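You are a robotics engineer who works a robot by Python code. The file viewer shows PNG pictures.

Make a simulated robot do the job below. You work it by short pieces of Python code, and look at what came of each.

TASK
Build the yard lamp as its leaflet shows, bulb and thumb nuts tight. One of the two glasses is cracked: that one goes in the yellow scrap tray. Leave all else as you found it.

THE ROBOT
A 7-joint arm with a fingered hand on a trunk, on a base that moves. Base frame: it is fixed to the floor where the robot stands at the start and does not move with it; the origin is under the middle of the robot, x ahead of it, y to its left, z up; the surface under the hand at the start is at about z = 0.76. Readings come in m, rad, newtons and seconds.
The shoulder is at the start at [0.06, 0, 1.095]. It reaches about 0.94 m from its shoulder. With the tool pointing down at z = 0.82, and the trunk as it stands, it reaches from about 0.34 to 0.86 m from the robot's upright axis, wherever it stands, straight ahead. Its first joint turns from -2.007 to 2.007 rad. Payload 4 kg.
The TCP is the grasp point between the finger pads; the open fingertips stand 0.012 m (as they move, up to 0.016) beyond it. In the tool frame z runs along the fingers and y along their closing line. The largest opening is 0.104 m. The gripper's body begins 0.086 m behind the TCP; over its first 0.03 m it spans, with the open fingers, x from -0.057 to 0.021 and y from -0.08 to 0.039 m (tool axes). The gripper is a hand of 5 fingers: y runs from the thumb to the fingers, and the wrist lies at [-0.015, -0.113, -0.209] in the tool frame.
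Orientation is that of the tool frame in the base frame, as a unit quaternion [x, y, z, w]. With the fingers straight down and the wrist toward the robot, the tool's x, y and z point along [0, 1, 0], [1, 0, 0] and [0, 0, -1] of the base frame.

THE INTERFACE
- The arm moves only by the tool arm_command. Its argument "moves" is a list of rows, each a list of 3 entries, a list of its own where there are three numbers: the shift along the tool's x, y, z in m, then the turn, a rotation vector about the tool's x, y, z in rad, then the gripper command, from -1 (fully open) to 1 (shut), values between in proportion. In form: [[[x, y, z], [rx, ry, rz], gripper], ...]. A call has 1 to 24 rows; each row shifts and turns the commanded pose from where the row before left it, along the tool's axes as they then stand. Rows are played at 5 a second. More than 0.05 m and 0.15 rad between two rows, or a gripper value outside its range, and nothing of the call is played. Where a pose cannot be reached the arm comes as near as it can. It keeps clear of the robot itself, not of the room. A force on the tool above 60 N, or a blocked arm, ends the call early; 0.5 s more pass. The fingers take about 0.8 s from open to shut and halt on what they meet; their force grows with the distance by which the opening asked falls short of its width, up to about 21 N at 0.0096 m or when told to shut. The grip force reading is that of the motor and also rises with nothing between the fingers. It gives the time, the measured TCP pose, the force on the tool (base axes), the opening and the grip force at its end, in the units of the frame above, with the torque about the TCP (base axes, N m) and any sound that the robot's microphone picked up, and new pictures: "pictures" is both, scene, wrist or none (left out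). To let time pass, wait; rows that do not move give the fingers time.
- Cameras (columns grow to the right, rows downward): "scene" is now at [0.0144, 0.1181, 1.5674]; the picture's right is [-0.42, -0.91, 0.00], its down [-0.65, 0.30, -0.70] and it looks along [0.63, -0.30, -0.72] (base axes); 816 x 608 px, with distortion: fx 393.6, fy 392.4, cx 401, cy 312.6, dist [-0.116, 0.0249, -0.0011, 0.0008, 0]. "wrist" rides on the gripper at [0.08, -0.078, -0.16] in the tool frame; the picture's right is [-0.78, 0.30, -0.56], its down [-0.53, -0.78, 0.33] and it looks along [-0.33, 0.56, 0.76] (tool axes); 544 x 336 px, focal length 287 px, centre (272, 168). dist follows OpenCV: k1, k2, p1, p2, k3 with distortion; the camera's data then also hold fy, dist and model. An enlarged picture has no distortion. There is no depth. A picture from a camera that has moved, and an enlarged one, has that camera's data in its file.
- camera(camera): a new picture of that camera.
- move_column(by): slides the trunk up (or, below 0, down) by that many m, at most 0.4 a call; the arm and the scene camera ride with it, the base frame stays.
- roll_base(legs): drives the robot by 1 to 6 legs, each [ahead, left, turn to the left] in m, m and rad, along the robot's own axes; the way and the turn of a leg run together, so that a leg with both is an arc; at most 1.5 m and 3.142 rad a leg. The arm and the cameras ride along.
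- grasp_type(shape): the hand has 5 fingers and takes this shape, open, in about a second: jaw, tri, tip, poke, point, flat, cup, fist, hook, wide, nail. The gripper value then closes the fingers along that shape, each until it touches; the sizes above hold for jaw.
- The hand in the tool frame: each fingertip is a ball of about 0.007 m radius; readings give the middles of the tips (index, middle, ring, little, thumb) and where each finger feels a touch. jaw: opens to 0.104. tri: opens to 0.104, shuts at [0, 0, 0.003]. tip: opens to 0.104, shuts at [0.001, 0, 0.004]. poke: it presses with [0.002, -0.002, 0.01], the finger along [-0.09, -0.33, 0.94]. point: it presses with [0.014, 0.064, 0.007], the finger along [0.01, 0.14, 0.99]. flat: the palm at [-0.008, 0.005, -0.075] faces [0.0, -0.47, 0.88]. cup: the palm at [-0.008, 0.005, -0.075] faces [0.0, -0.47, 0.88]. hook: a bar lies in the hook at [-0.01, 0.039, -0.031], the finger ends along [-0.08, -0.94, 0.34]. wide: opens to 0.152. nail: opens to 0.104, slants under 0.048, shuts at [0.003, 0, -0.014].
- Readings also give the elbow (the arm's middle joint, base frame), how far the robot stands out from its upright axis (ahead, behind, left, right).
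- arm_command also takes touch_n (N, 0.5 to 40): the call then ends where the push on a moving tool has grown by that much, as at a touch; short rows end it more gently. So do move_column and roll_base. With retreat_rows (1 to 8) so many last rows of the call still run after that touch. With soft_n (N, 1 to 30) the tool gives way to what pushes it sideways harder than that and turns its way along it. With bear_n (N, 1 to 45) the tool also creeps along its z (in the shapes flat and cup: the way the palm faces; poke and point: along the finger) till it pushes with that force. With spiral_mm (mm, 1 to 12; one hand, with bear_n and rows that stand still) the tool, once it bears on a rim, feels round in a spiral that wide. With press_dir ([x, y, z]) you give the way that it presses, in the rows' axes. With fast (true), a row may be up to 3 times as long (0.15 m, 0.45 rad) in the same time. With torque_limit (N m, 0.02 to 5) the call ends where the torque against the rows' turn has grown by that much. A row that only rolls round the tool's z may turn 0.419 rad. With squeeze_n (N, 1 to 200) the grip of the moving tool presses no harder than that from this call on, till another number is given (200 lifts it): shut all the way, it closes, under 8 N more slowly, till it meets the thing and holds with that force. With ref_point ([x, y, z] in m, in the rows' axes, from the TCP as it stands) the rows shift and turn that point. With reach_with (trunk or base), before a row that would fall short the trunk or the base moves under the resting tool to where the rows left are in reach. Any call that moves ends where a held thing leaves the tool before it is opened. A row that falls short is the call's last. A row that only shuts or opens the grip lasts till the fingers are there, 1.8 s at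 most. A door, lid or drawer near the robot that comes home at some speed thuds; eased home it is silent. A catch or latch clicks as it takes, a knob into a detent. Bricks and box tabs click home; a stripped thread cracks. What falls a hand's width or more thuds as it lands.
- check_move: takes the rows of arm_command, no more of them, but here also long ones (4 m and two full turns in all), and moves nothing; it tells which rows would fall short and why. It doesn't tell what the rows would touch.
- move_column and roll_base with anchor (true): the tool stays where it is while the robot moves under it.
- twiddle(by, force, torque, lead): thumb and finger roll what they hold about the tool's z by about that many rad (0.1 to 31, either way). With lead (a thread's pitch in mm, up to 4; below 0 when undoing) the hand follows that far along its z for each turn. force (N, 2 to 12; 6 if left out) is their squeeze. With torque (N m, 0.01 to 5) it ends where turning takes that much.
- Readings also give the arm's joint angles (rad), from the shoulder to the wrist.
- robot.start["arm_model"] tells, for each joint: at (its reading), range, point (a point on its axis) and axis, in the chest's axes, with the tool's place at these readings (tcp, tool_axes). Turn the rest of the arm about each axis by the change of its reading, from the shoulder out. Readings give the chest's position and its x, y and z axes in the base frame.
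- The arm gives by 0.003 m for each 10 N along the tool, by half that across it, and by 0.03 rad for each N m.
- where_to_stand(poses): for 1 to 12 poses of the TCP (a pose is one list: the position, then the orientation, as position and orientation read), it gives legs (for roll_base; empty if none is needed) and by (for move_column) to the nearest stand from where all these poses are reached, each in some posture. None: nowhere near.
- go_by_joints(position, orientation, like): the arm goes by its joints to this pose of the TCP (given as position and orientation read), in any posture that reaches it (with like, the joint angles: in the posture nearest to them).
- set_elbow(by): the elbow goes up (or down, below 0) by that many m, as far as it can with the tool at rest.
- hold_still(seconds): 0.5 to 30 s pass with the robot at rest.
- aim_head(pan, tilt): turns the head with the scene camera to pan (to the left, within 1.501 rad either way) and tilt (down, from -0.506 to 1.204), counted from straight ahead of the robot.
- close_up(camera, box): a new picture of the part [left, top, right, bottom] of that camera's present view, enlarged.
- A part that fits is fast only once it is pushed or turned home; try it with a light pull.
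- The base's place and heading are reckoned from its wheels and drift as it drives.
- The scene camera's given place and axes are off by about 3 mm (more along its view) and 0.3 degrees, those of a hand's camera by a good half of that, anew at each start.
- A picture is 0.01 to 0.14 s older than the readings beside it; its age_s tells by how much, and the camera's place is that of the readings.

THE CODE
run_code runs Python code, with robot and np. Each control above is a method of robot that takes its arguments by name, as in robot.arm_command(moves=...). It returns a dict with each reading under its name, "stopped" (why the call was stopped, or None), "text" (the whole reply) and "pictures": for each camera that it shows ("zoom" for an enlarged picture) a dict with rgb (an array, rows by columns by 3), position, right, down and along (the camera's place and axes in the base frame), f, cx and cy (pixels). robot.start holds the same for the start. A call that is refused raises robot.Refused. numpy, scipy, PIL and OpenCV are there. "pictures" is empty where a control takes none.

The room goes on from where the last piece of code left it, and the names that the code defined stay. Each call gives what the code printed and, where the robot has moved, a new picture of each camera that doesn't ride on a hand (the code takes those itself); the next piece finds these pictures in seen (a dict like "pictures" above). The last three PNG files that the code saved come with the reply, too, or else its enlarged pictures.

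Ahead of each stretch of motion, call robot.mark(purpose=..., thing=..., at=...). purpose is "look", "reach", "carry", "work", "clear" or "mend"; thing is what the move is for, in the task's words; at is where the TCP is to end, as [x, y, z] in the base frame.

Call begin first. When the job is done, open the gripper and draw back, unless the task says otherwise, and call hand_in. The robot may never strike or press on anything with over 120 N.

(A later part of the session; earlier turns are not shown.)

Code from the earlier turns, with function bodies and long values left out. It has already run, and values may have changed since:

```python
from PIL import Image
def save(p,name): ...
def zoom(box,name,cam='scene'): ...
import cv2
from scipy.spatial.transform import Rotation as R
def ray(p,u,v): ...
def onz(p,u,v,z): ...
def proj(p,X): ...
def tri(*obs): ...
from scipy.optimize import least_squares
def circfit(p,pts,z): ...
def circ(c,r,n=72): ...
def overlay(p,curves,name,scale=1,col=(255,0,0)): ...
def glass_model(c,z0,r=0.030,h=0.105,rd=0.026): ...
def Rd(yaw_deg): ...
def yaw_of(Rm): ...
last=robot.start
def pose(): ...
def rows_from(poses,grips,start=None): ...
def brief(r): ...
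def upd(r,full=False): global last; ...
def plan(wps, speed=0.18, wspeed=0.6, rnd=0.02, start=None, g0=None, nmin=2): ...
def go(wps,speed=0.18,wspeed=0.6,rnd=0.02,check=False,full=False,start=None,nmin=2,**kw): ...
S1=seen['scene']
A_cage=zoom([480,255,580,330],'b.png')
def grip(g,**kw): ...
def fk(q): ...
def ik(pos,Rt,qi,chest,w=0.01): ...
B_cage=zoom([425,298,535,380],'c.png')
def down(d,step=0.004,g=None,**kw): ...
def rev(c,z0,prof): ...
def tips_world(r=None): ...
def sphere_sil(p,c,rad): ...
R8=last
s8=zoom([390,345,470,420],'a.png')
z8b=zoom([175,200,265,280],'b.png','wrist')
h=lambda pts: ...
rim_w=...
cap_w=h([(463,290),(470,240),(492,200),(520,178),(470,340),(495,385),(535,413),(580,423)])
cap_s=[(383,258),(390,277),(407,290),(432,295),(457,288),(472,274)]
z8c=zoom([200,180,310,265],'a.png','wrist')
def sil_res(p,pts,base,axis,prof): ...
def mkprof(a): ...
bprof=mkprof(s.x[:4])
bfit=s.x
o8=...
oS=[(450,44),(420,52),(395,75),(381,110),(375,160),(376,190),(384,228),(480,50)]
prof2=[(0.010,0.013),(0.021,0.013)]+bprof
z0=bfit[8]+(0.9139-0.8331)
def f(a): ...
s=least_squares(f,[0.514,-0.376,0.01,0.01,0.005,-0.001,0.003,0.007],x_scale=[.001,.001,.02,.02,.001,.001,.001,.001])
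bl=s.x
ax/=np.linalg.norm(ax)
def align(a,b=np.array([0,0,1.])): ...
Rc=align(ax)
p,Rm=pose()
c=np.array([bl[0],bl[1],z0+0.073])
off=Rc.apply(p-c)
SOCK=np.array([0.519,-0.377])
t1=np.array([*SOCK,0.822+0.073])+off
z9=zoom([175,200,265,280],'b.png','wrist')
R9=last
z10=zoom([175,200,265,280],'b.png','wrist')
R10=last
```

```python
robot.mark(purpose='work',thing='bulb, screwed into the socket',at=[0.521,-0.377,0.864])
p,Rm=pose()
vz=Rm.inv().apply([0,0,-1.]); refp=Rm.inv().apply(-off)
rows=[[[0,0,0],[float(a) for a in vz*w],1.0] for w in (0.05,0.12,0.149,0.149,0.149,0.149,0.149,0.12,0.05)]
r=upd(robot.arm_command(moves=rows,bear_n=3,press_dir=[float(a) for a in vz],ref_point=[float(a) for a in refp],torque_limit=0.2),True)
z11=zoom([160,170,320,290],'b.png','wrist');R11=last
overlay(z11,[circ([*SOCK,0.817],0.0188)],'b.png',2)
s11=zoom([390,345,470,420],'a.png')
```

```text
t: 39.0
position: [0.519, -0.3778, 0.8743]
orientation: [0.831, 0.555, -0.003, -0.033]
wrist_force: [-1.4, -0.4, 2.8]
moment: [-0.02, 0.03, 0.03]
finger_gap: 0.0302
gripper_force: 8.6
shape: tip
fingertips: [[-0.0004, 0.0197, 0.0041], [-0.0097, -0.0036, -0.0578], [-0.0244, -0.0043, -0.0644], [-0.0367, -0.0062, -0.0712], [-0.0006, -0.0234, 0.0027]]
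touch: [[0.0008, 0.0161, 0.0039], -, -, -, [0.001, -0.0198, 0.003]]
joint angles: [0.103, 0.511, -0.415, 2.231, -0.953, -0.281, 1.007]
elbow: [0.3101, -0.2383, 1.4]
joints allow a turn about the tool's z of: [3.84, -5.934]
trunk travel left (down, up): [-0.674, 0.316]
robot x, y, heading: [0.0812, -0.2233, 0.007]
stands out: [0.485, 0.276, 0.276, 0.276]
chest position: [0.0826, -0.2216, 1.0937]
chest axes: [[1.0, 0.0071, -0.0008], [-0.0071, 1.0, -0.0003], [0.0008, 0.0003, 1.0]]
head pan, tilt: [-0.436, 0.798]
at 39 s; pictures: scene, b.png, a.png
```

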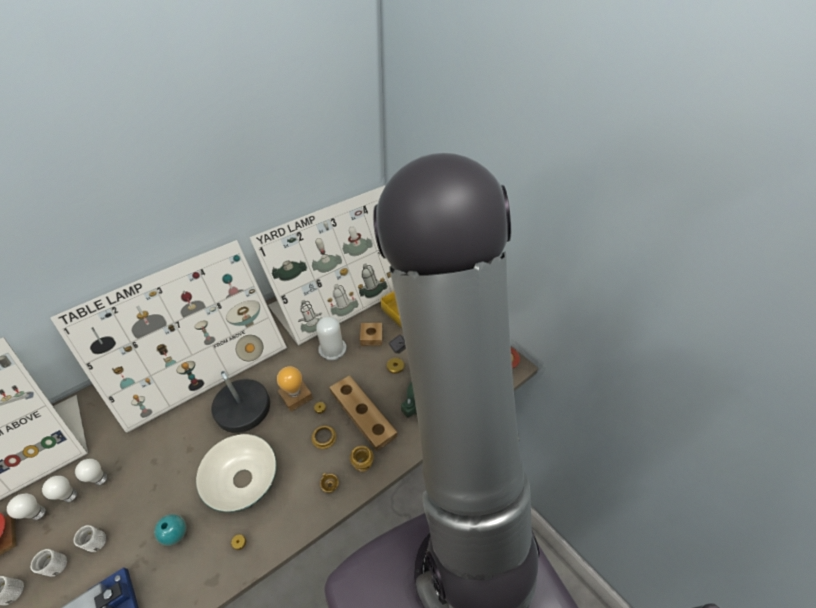

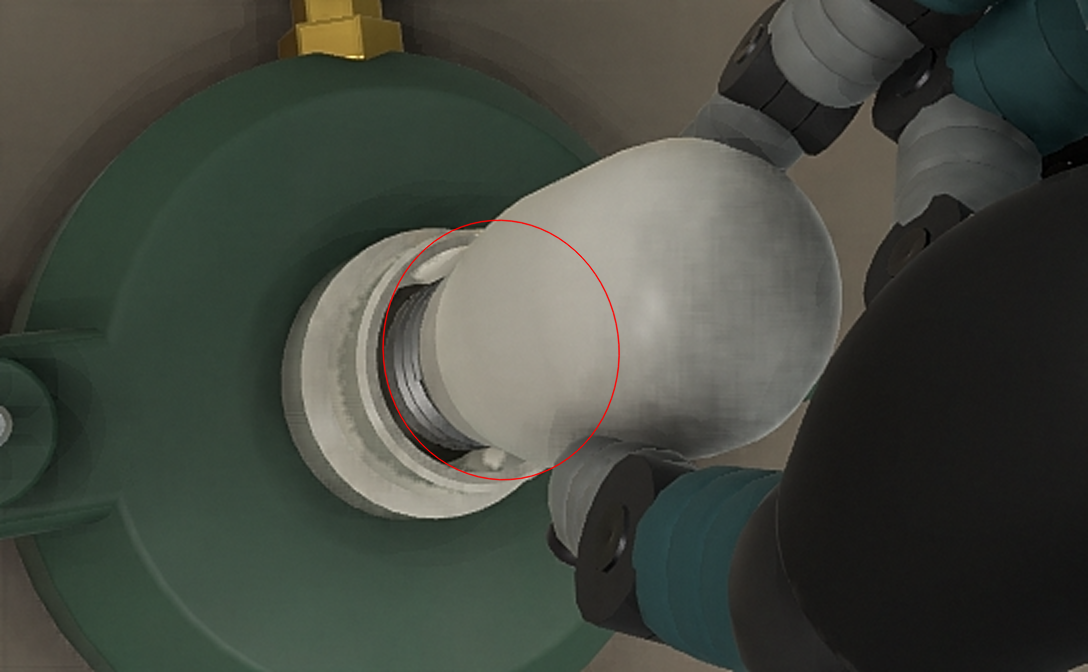

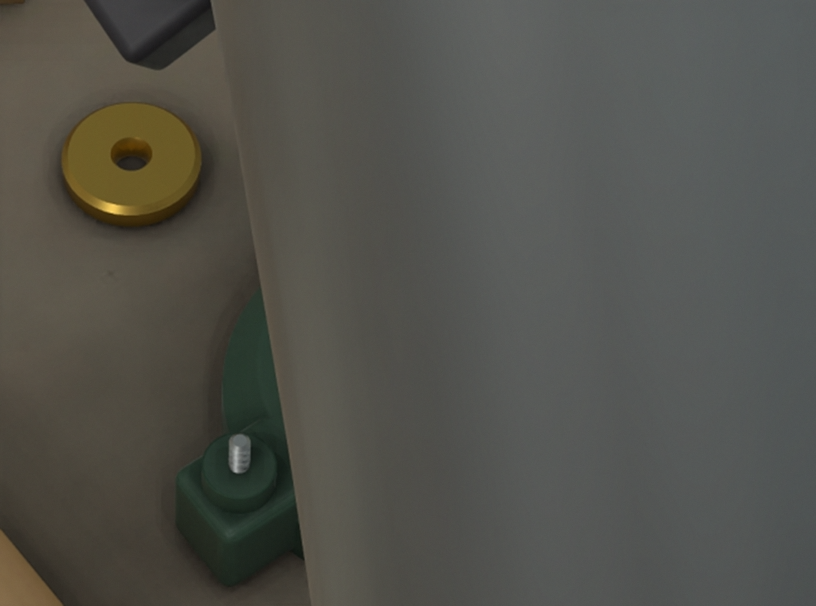

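```python
def corr(p,rd,dt,dr):
    Rm=R.from_quat(rd['orientation']);q=dict(p)
    q['position']=np.array(p['position'])+Rm.apply(dt)
    Rw=R.from_rotvec(Rm.apply(dr))
    for k in ('right','down','along'): q[k]=Rw.apply(np.array(p[k]))
    return q
rim9=h([(354,305),(364,240),(395,182),(440,146),(500,128),(550,129),(370,385),(410,455),(470,492),(530,497),(590,478),(640,437)])
rim10=h([(423,290),(432,230),(460,168),(510,120),(570,96),(440,370),(475,430),(530,472),(600,486),(660,471)])
rim11=h([(357,350),(365,305),(392,262),(435,236),(470,230),(368,410),(400,462),(445,488),(490,491)])
stp8=h([(246,370),(260,300),(300,245),(360,203),(420,187),(260,450),(300,520),(360,563),(420,574),(480,562)])
stp9=h([(280,325),(295,245),(335,182),(400,139),(460,126),(292,400),(330,470),(395,516),(470,530),(540,510)])
stp10=h([(340,310),(355,225),(400,152),(460,108),(530,92),(352,390),(390,460),(450,509),(530,526),(600,515)])
stp11=h([(300,370),(310,315),(345,265),(390,236),(435,228),(310,430),(345,485),(395,513),(445,517),(490,504)])
views=[(z8b,R8,rim_w,stp8),(z9,R9,rim9,stp9),(z10,R10,rim10,stp10),(z11,R11,rim11,stp11)]
def cres(p,pts,c,r): return np.array([np.linalg.norm(onz(p,u,v,c[2])[:2]-c[:2])-r for u,v in pts])
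def f(a,sig=0.0007):
    dt,dr=a[:3],a[3:6];c=a[6:9];out=[dt/0.002,dr/0.003]
    for i,(p,rd,r1,r2) in enumerate(views):
        e=a[12+3*i:15+3*i];q=corr(p,rd,dt,dr);q['position']=q['position']+e
        out+= [cres(q,r1,c,a[9])/0.0003,cres(q,r2,np.array([c[0],c[1],a[10]]),a[11])/0.0003,e/sig]
    return np.concatenate(out)
s=least_squares(f,[0]*6+[0.519,-0.377,0.817,0.019,0.805,0.022]+[0]*12,x_scale=0.001);print(s.x[:12],s.x[12:].reshape(-1,3)*1000,np.sqrt((s.fun**2).mean()))
print(np.sqrt(np.diag(np.linalg.inv(s.jac.T@s.jac)))[:12])
for rd,p in ((R8,z8b),(R9,z9),(R10,z10),(R11,z11)):
    Rm=R.from_quat(rd['orientation']);print(Rm.inv().apply(p['position']-np.array(rd['position'])),Rm.inv().apply(p['along']))
```

```text
[ 0.0006  0.0027 -0.0003 -0.0001 -0.0012 -0.0004  0.5198 -0.3738  0.8185
  0.0188  0.8026  0.0217] [[-0.6522  1.1217 -0.087 ]
 [-0.1428 -0.9423 -0.4787]
 [ 0.6846  0.1326  0.4446]
 [ 0.1104 -0.312   0.1212]] 0.7046098642280786
[0.0015 0.0014 0.002  0.0027 0.0027 0.003  0.0008 0.0008 0.0049 0.0003
 0.0052 0.0004]
[ 0.0803 -0.0781 -0.1599] [-0.3373  0.5559  0.7598]
[ 0.0815 -0.0762 -0.1595] [-0.338   0.5544  0.7605]
[ 0.0808 -0.0778 -0.16  ] [-0.333   0.5569  0.7609]
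[ 0.0813 -0.0784 -0.1589] [-0.3339  0.5557  0.7615]
at 39 s; pictures: none, as the robot has not moved
```

```python
DT,DR=s.x[:3].copy(),s.x[3:6].copy(); SOCK=s.x[6:8].copy()
r=grip(0.12)
r=go([([0.5202,-0.3745,0.8725],Rd(-22),0.12)],speed=0.02,wspeed=0.15,full=True)
z12=zoom([160,170,320,290],'b.png','wrist');R12=last
q=corr(z12,R12,DT,DR)
overlay(q,[circ([*SOCK,0.8185],0.0188)]+rev(SOCK,0.7995,[bprof[3],bprof[4],bprof[9]]),'b.png',2)
```

```text
t: 40.4
position: [0.5195, -0.3784, 0.8733]
orientation: [0.831, 0.555, -0.003, -0.033]
wrist_force: [0.2, 0.0, 0.2]
mean force: [-0.6, -0.28, 0.63]
moment: [0.0, 0.02, 0.03]
finger_gap: 0.0467
gripper_force: 0.0
shape: tip
fingertips: [[0.0001, 0.0295, 0.004], [-0.0087, -0.0033, -0.0474], [-0.0252, -0.0072, -0.0556], [-0.0357, -0.0097, -0.0629], [-0.0004, -0.0311, 0.0032]]
joint angles: [0.103, 0.513, -0.414, 2.229, -0.955, -0.283, 1.009]
elbow: [0.3122, -0.239, 1.3992]
joints allow a turn about the tool's z of: [3.84, -5.934]
trunk travel left (down, up): [-0.674, 0.316]
robot x, y, heading: [0.0813, -0.2233, 0.007]
stands out: [0.492, 0.276, 0.276, 0.276]
chest position: [0.083, -0.2216, 1.0936]
chest axes: [[1.0, 0.0072, -0.0012], [-0.0072, 1.0, -0.0002], [0.0012, 0.0002, 1.0]]
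head pan, tilt: [-0.436, 0.798]
t: 41.8
position: [0.5192, -0.3741, 0.8726]
orientation: [0.828, 0.56, 0.0, 0.002]
wrist_force: [0.6, -0.4, -0.6]
moment: [-0.01, 0.01, 0.02]
finger_gap: 0.0465
gripper_force: 0.0
shape: tip
fingertips: [[0.0001, 0.0295, 0.004], [-0.0087, -0.0033, -0.0474], [-0.025, -0.0073, -0.0549], [-0.0361, -0.008, -0.062], [-0.0004, -0.0311, 0.0032]]
joint angles: [-0.059, 0.548, -0.56, 2.274, -0.733, -0.375, 0.836]
elbow: [0.324, -0.2087, 1.3909]
joints allow a turn about the tool's z of: [3.84, -5.934]
trunk travel left (down, up): [-0.674, 0.316]
robot x, y, heading: [0.0812, -0.2233, 0.007]
stands out: [0.49, 0.276, 0.276, 0.276]
chest position: [0.083, -0.2214, 1.0936]
chest axes: [[1.0, 0.0071, -0.0012], [-0.0071, 1.0, -0.0004], [0.0012, 0.0004, 1.0]]
head pan, tilt: [-0.436, 0.798]
at 42 s; pictures: scene, b.png
```

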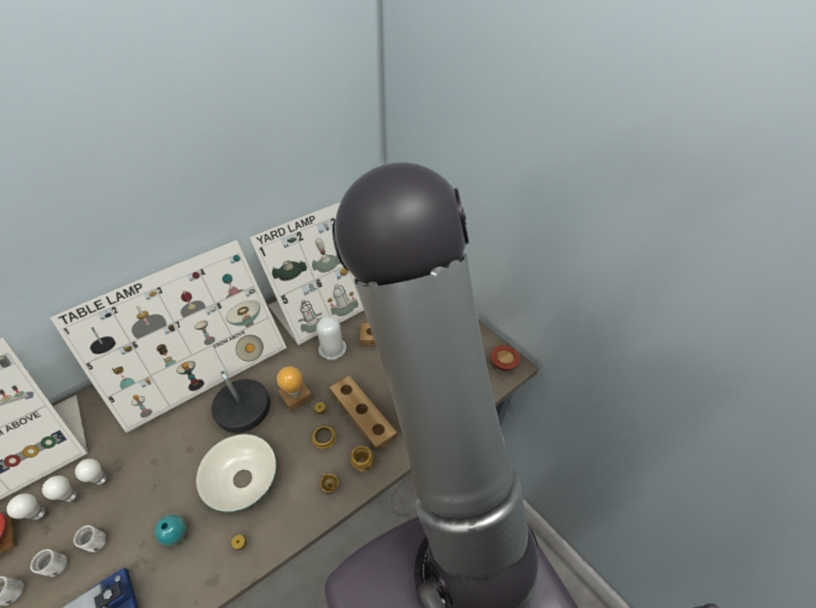

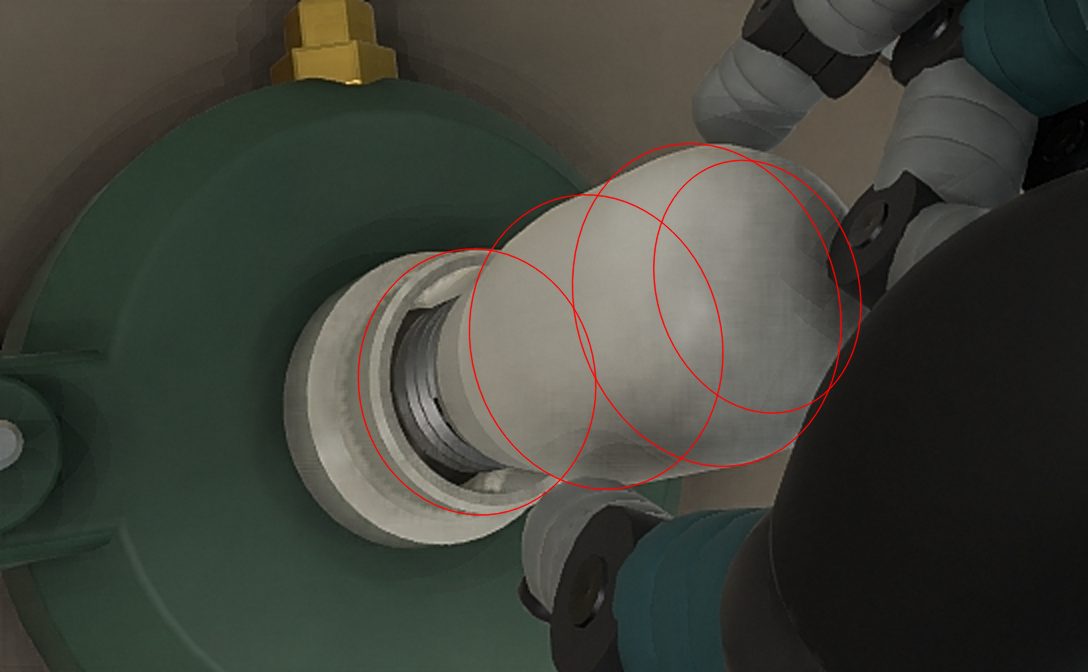

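```python
r=upd(robot.twiddle(by=14,force=7,torque=0.15,lead=3.6),True)
z13=zoom([160,170,320,290],'b.png','wrist');R13=last
q=corr(z13,R13,DT,DR)
overlay(q,[circ([*SOCK,0.8185],0.0188)]+rev(SOCK,0.7995,[bprof[3],bprof[4],bprof[9]]),'b.png',2)
```

```text
t: 140.9
position: [0.532, -0.3538, 0.865]
orientation: [0.71, 0.704, 0.005, -0.001]
wrist_force: [-0.4, -0.5, -0.4]
moment: [0.0, -0.01, 0.02]
finger_gap: 0.0521
gripper_force: 0.0
shape: tip
fingertips: [[0.0, 0.0321, 0.0045], [-0.0081, -0.003, -0.0468], [-0.025, -0.0073, -0.0549], [-0.0361, -0.008, -0.062], [0.0002, -0.0344, 0.0036]]
joint angles: [0.169, 0.562, -0.375, 2.211, -1.117, -0.504, 0.798]
elbow: [0.3267, -0.2508, 1.3917]
trunk travel left (down, up): [-0.674, 0.316]
robot x, y, heading: [0.0812, -0.2233, 0.007]
stands out: [0.504, 0.276, 0.276, 0.276]
chest position: [0.0831, -0.2217, 1.094]
chest axes: [[1.0, 0.0072, -0.0012], [-0.0072, 1.0, -0.0002], [0.0012, 0.0002, 1.0]]
head pan, tilt: [-0.436, 0.798]
fingers rolled: 13.963
strokes: 24
stopped: it turns too hard, or the strokes slip, at about 0.03 N m
at 141 s; pictures: scene, b.png
```

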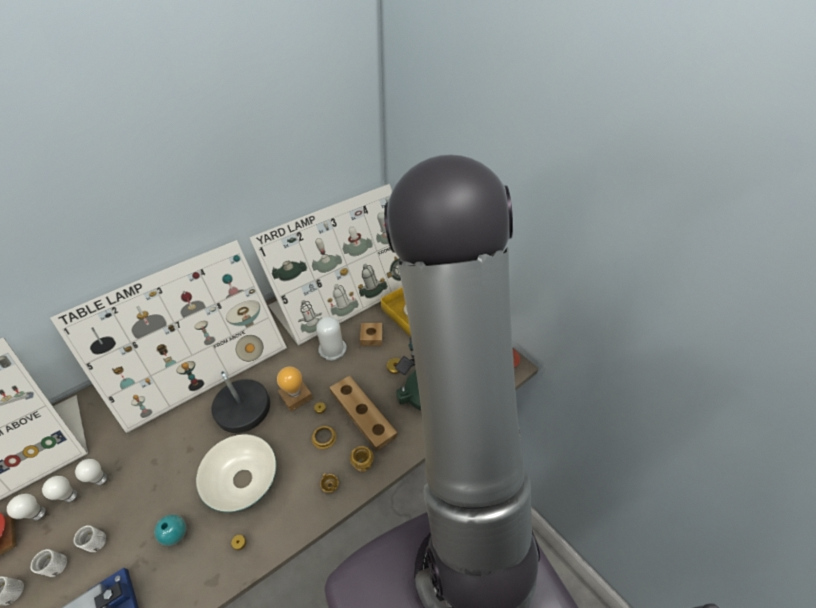

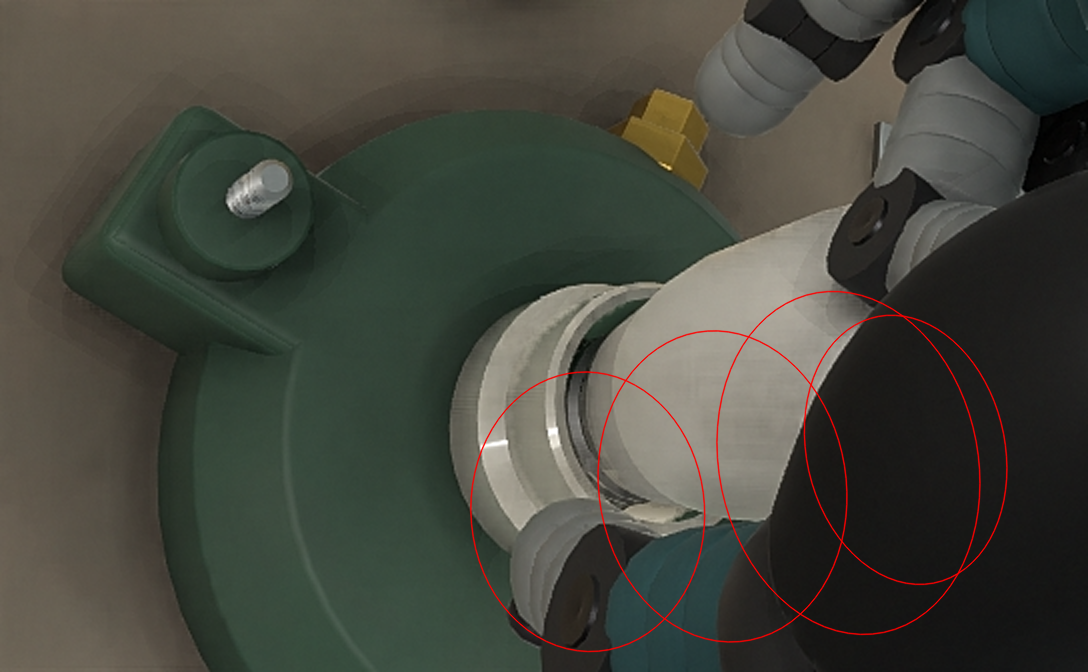

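```python
W13=robot.camera(camera='wrist')['pictures']['wrist']
overlay(W13,[],'a.png',2)
s13=zoom([370,345,450,420],'b.png')
z13L=zoom([165,175,235,225],'c.png','wrist');overlay(z13L,[],'c.png',2)
rim13=h([(546,415),(553,360),(578,315),(615,289),(655,283),(556,468),(578,500)])
stp13=h([(477,420),(488,360),(520,312),(565,288),(600,284),(487,480),(512,525)])
q=corr(z13,R13,DT,DR)
def cfix(p,pts,z,r):
    P=np.array([onz(p,u,v,z) for u,v in pts])[:,:2]
    c0=circfit(p,pts,z)[0][:2]
    s=least_squares(lambda a:np.linalg.norm(P-a,axis=1)-r,c0);return s.x,np.abs(s.fun).max()
print(cfix(q,rim13,0.8185,0.0188),cfix(q,stp13,0.8026,0.0217),onz(q,138,88,0.813))
```

```text
(array([ 0.5369, -0.3788]), np.float64(0.00033812903211020637)) (array([ 0.5371, -0.3786]), np.float64(0.00011828915626598338)) [ 0.542  -0.3139  0.813 ]
at 141 s; pictures: a.png, b.png, c.png
```

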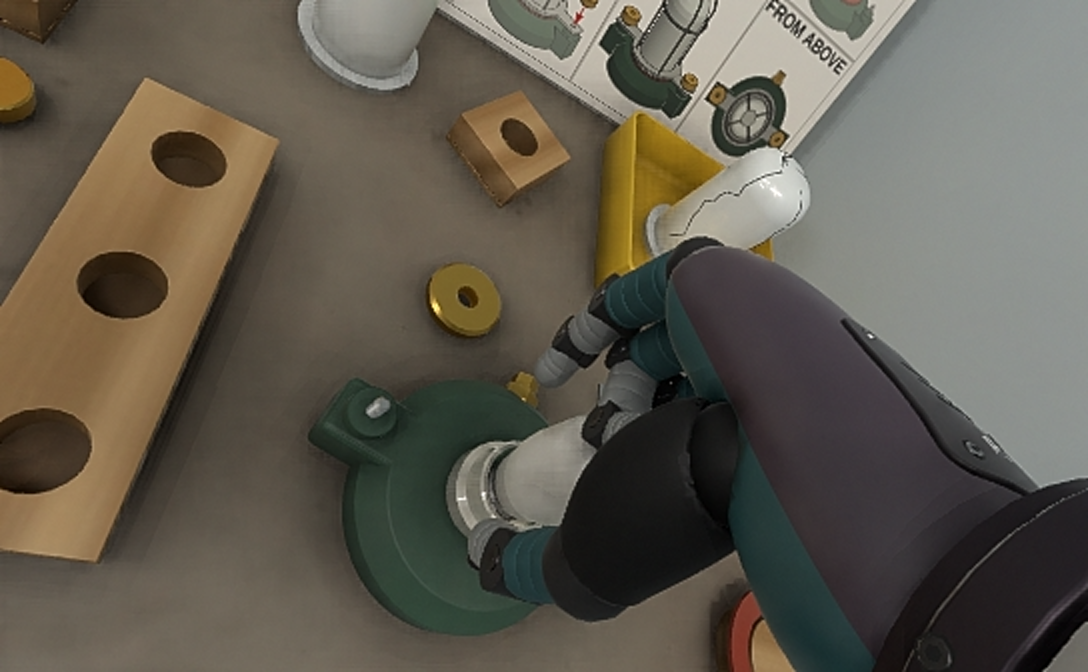

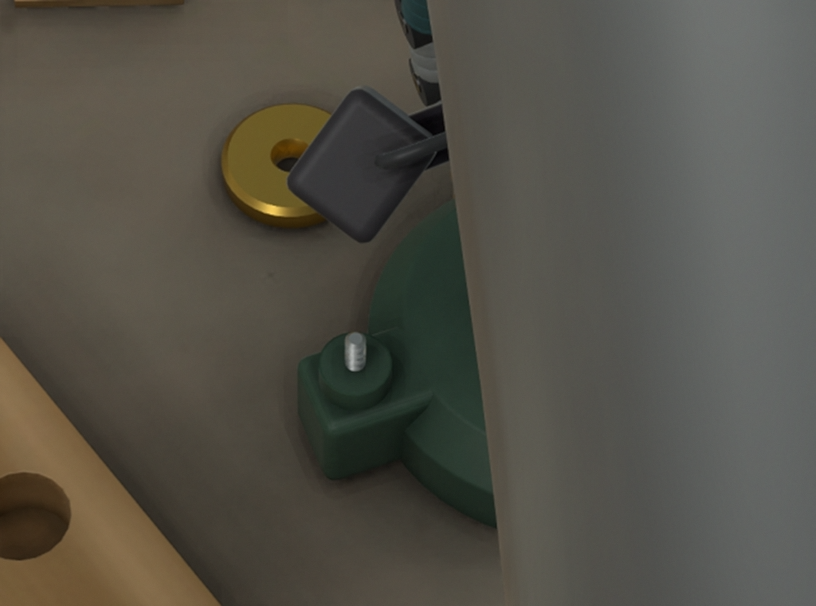

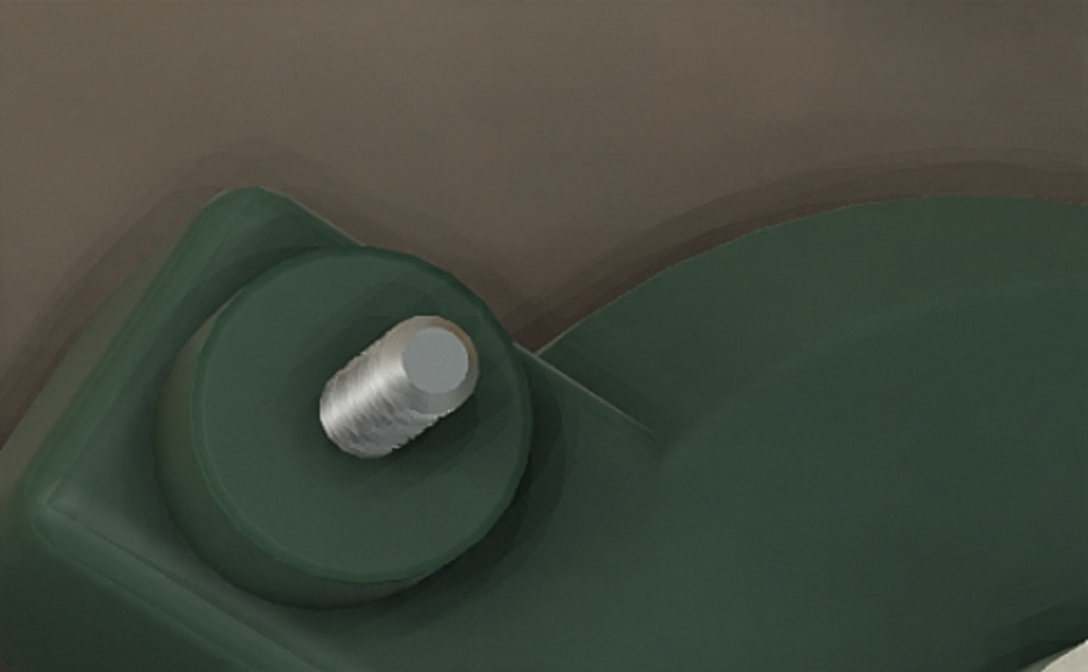

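```python
SOCK0=SOCK.copy(); SOCK=np.array([0.537,-0.3787])
o12=h([(462,295),(500,250),(545,212),(600,186),(660,155),(720,144),(780,160),(830,195),(795,440),(760,459),(700,471),(650,481),(540,474),(505,467)])
o13=h([(620,328),(660,287),(700,262),(745,240),(790,220),(840,208),(740,520),(700,514),(660,505)])
def bulbfit(q,pts,c0,rimpts):
    c=cfix(q,rimpts,0.8185,0.0188)[0]
    s=least_squares(lambda a:1000*sil_res(q,pts,np.array([c[0],c[1],a[0]]),np.array([0,0,1.]),prof2),[0.797],x_scale=0.001,diff_step=1e-4);return c,s.x,s.fun.round(2)
rim12=h([(368,375),(377,325),(405,283),(445,257),(490,250),(378,430),(410,480),(455,506),(500,509)])
print(bulbfit(corr(z12,R12,DT,DR),o12,SOCK0,rim12))
print(bulbfit(corr(z13,R13,DT,DR),o13,SOCK,rim13))
robot.mark(purpose='mend',thing='bulb, gripped anew after the pinch slid off',at=[0.537,-0.3787,0.865])
r=go([([0.5365,-0.362,0.865],Rd(0),-0.15),([0.5378,-0.3792,0.865],Rd(0),-0.05)],speed=0.04,rnd=0.004,full=True)
z14=zoom([160,170,320,290],'b.png','wrist');R14=last
q=corr(z14,R14,DT,DR)
overlay(q,[circ([*SOCK,0.8185],0.0188)]+rev(SOCK,0.7925,[bprof[3],bprof[4],bprof[9]]),'b.png',2)
```

```text
(array([ 0.5201, -0.3753]), array([0.7993]), array([-0.98, -0.78, -0.52, -0.61, -0.38, -0.38, -0.4 ,  0.17, -0.7 ,
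       -0.23, -0.24, -0.21, -0.57, -0.63]))
(array([ 0.5369, -0.3788]), array([0.7947]), array([-0.32,  0.25, -0.09, -0.07,  0.2 , -0.68, -0.22,  0.07, -0.23]))
t: 142.4
position: [0.537, -0.38, 0.8657]
orientation: [0.706, 0.708, -0.001, 0.0]
wrist_force: [0.2, -0.3, 0.1]
moment: [0.03, 0.02, -0.03]
finger_gap: 0.0555
gripper_force: 0.0
shape: tip
fingertips: [[0.0001, 0.0351, 0.0041], [-0.009, -0.0028, -0.0468], [-0.025, -0.0073, -0.0549], [-0.0368, -0.0073, -0.0621], [0.0009, -0.0363, 0.0025]]
joint angles: [0.23, 0.583, -0.374, 2.154, -1.232, -0.513, 0.86]
elbow: [0.3304, -0.2633, 1.3865]
joints allow a turn about the tool's z of: [4.189, -5.585]
trunk travel left (down, up): [-0.674, 0.316]
robot x, y, heading: [0.0812, -0.2233, 0.007]
stands out: [0.51, 0.276, 0.276, 0.276]
chest position: [0.0831, -0.2217, 1.094]
chest axes: [[1.0, 0.0072, -0.0012], [-0.0072, 1.0, -0.0001], [0.0012, 0.0001, 1.0]]
head pan, tilt: [-0.436, 0.798]
at 142 s; pictures: scene, b.png
```

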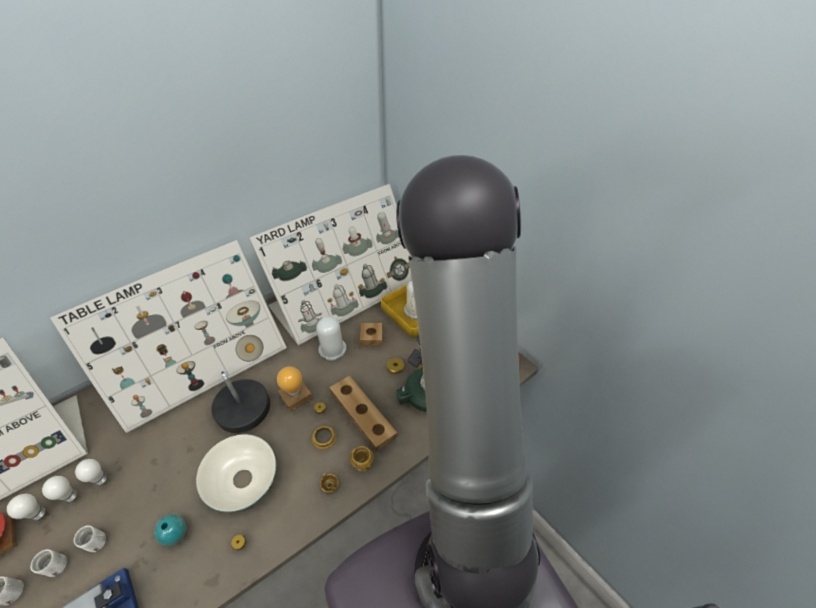

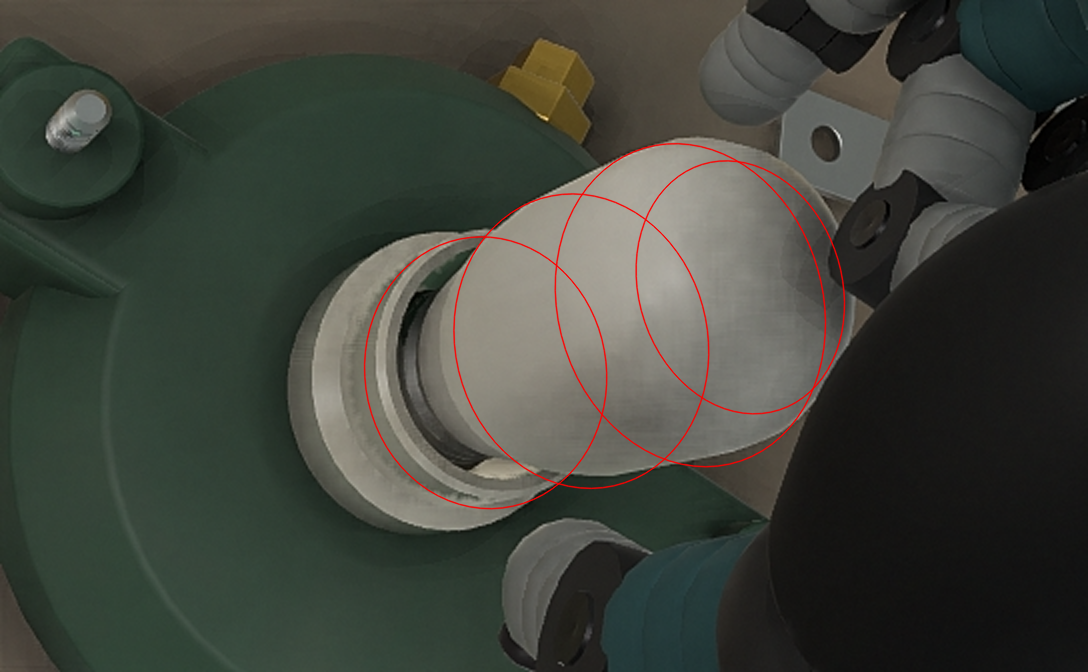

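```python
robot.mark(purpose='work',thing='bulb, turned tight',at=[0.537,-0.38,0.864])
r=grip(1.0,squeeze_n=13)
rows=[[[0,0,0],[0,0,0.05],1.0]]*10
r=upd(robot.arm_command(moves=rows,bear_n=5,torque_limit=0.2),True)
z15=zoom([140,150,320,290],'b.png','wrist');R15=last
overlay(z15,[],'b.png',2)
s15=zoom([370,345,450,420],'a.png')
```

```text
t: 144.4
position: [0.5378, -0.3802, 0.8662]
orientation: [0.706, 0.708, -0.001, 0.0]
wrist_force: [1.9, -0.5, 0.1]
mean force: [0.58, 0.17, 0.04]
moment: [0.01, -0.02, 0.06]
finger_gap: 0.0299
gripper_force: 12.5
shape: tip
fingertips: [[0.0, 0.0209, 0.0043], [-0.0086, -0.0024, -0.0532], [-0.0249, -0.0071, -0.0614], [-0.0356, -0.0083, -0.0672], [0.0008, -0.023, 0.0029]]
touch: [[-0.0003, 0.0173, 0.0037], -, -, -, [0.0005, -0.0183, 0.0034]]
joint angles: [0.232, 0.585, -0.375, 2.154, -1.229, -0.517, 0.857]
elbow: [0.3297, -0.2619, 1.3875]
joints allow a turn about the tool's z of: [4.189, -5.585]
trunk travel left (down, up): [-0.674, 0.316]
robot x, y, heading: [0.0813, -0.2233, 0.007]
stands out: [0.502, 0.276, 0.276, 0.276]
chest position: [0.0833, -0.2217, 1.094]
chest axes: [[1.0, 0.0072, -0.0014], [-0.0072, 1.0, -0.0001], [0.0014, 0.0001, 1.0]]
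head pan, tilt: [-0.436, 0.798]
t: 146.2
position: [0.5383, -0.38, 0.8658]
orientation: [0.762, 0.647, -0.001, 0.0]
wrist_force: [0.5, 2.0, 2.7]
moment: [0.0, 0.01, 0.27]
finger_gap: 0.0299
gripper_force: 13.4
shape: tip
fingertips: [[0.0012, 0.0213, 0.004], [-0.009, -0.0022, -0.0585], [-0.0258, -0.004, -0.0658], [-0.0373, -0.005, -0.0716], [-0.0022, -0.0242, 0.0034]]
touch: [[-0.0001, 0.0168, 0.0041], -, -, -, [-0.0016, -0.0185, 0.0027]]
joint angles: [0.164, 0.576, -0.391, 2.187, -1.004, -0.433, 0.824]
elbow: [0.3287, -0.253, 1.3878]
joints allow a turn about the tool's z of: [4.014, -5.76]
trunk travel left (down, up): [-0.674, 0.316]
robot x, y, heading: [0.0813, -0.2233, 0.007]
stands out: [0.504, 0.276, 0.276, 0.276]
chest position: [0.083, -0.2215, 1.0939]
chest axes: [[1.0, 0.0071, -0.0011], [-0.0071, 1.0, -0.0003], [0.0011, 0.0003, 1.0]]
head pan, tilt: [-0.436, 0.798]
stopped in row 5: the torque grew by the amount asked; the commanded pose is now the measured one
at 146 s; pictures: scene, b.png, a.png
```

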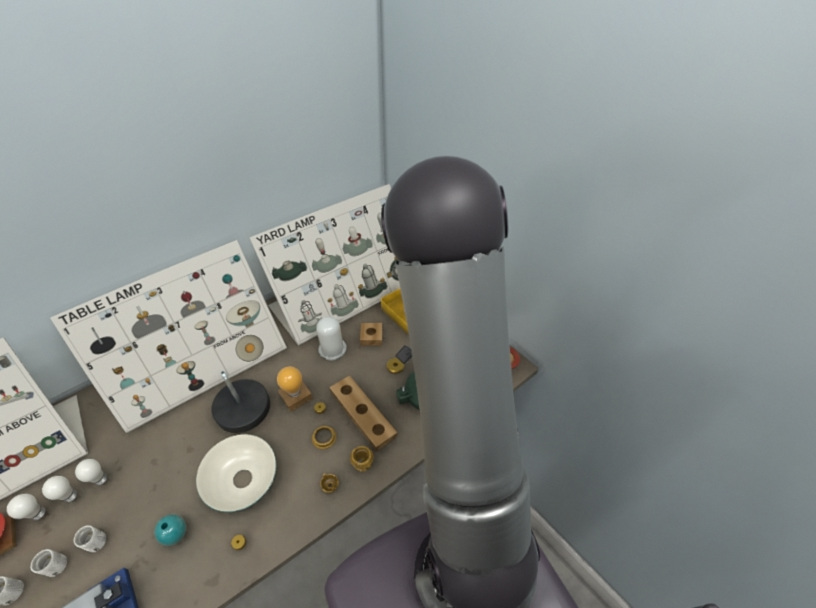

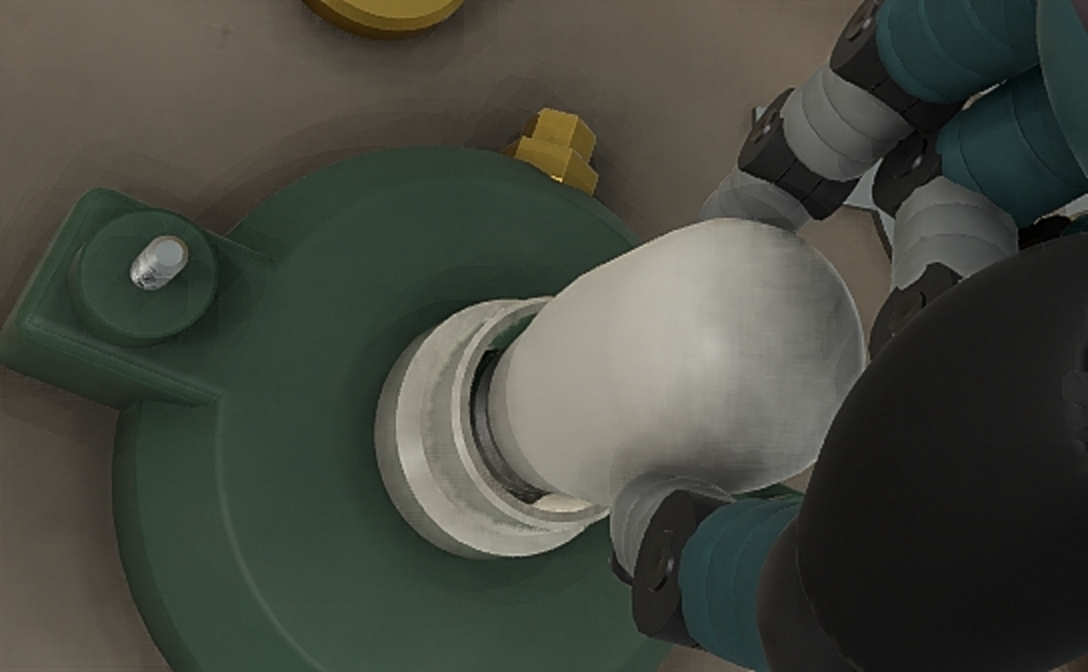

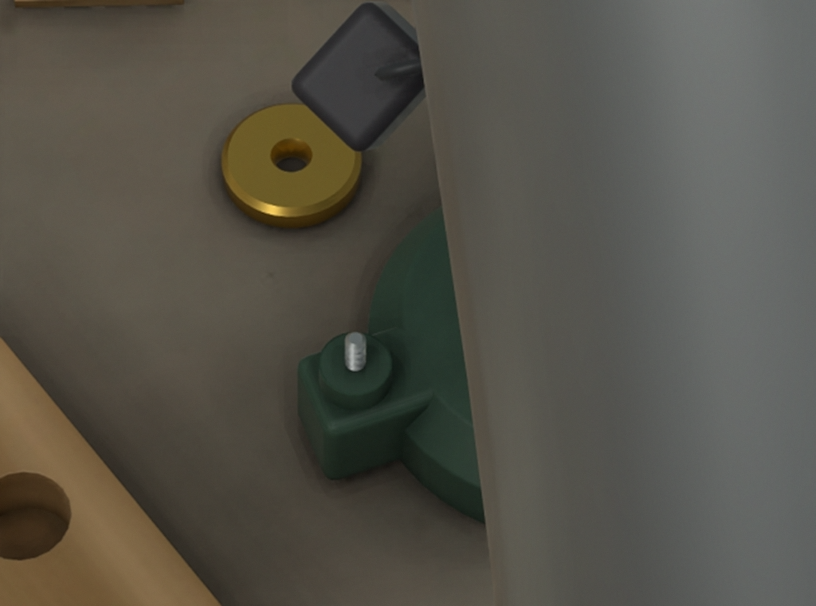

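```python
rows=[[[0,0,0],[0,0,0.03],1.0]]*5
r=upd(robot.arm_command(moves=rows,bear_n=7,torque_limit=0.08),True)
z16=zoom([140,150,320,290],'b.png','wrist');R16=last
overlay(z16,[],'b.png',2)
s16=zoom([370,345,450,420],'a.png')
```

```text
t: 147.8
position: [0.5378, -0.3824, 0.8645]
orientation: [0.809, 0.588, -0.003, -0.001]
wrist_force: [-1.8, -4.6, 5.4]
moment: [-0.04, 0.07, 0.31]
finger_gap: 0.0302
gripper_force: 13.0
shape: tip
fingertips: [[-0.0003, 0.021, 0.0036], [-0.009, -0.0022, -0.0585], [-0.0258, -0.004, -0.0658], [-0.0373, -0.005, -0.0716], [-0.0036, -0.024, 0.0018]]
touch: [[-0.0004, 0.0162, 0.0037], -, -, -, [-0.0011, -0.019, 0.0021]]
joint angles: [0.079, 0.581, -0.436, 2.203, -0.803, -0.367, 0.806]
elbow: [0.3271, -0.2363, 1.3891]
joints allow a turn about the tool's z of: [3.84, -5.934]
trunk travel left (down, up): [-0.674, 0.316]
robot x, y, heading: [0.0812, -0.2234, 0.007]
stands out: [0.502, 0.276, 0.276, 0.276]
chest position: [0.0816, -0.2219, 1.0939]
chest axes: [[1.0, 0.0071, -0.0007], [-0.0071, 1.0, 0.0001], [0.0007, -0.0001, 1.0]]
head pan, tilt: [-0.436, 0.798]
at 148 s; pictures: scene, b.png, a.png
```

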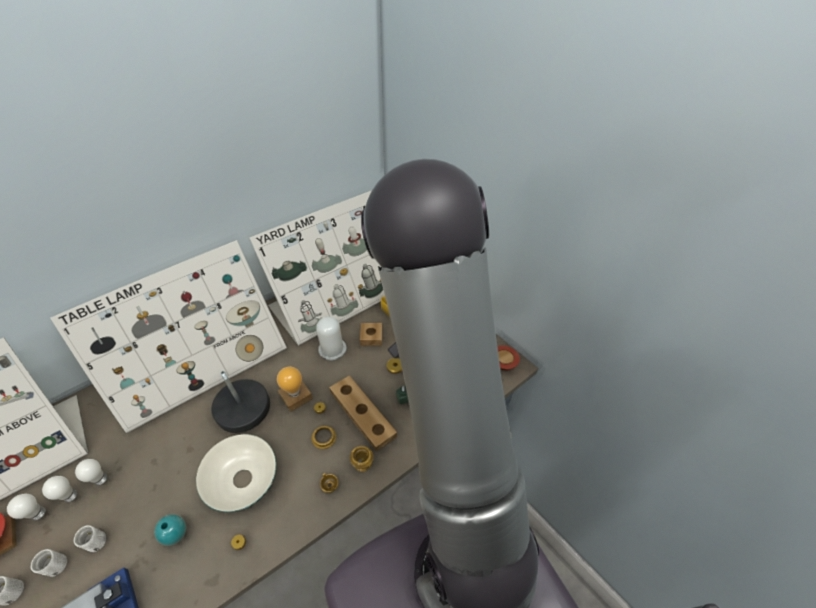

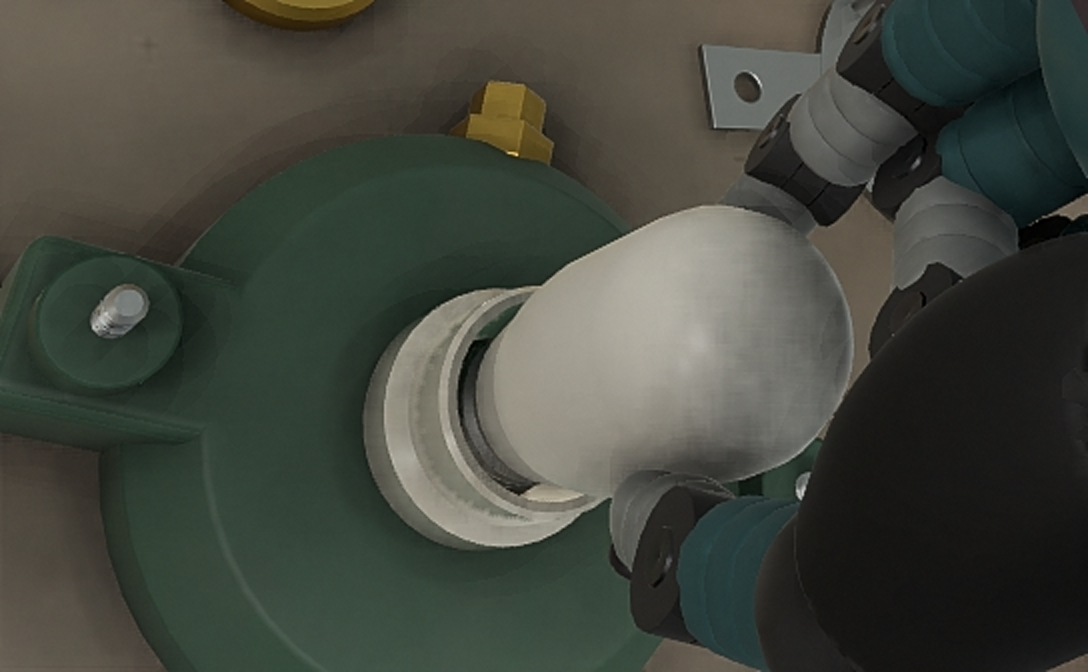

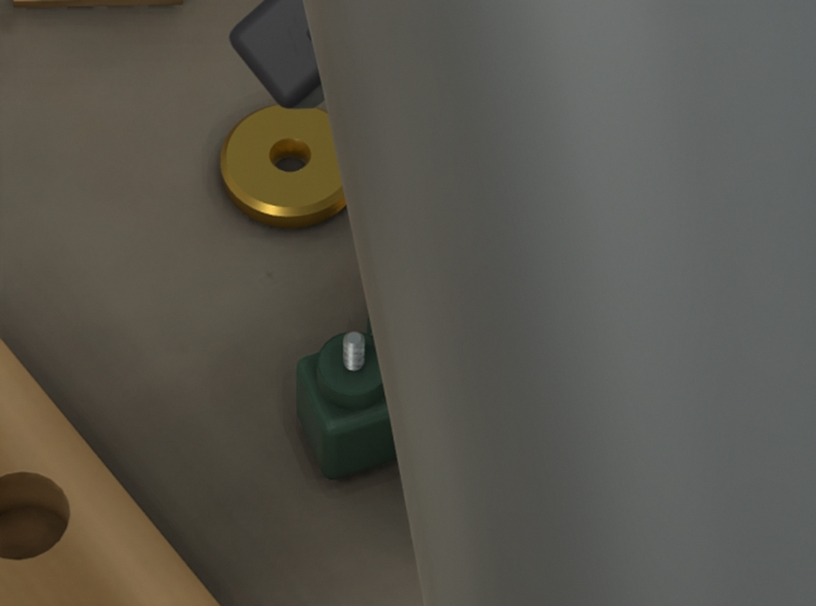

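```python
def crop(p,box,sc):
    l,t,r_,b=box; im=cv2.resize(np.ascontiguousarray(p['rgb'][t:b,l:r_]),None,fx=sc,fy=sc,interpolation=cv2.INTER_CUBIC); return im
Image.fromarray(crop(S1,(470,290,710,608),3)).save('a.png')
goA=[(470,430),(485,397),(530,378),(590,382),(650,410),(684,460),(670,500),(610,526),(540,515),(490,477)]
Image.fromarray(crop(B_cage,(460,330,730,550),4)).save('b.png')
Image.fromarray(crop(A_cage,(450,360,720,560),4)).save('c.png')
```

```text
at 148 s; pictures: a.png, b.png, c.png
```

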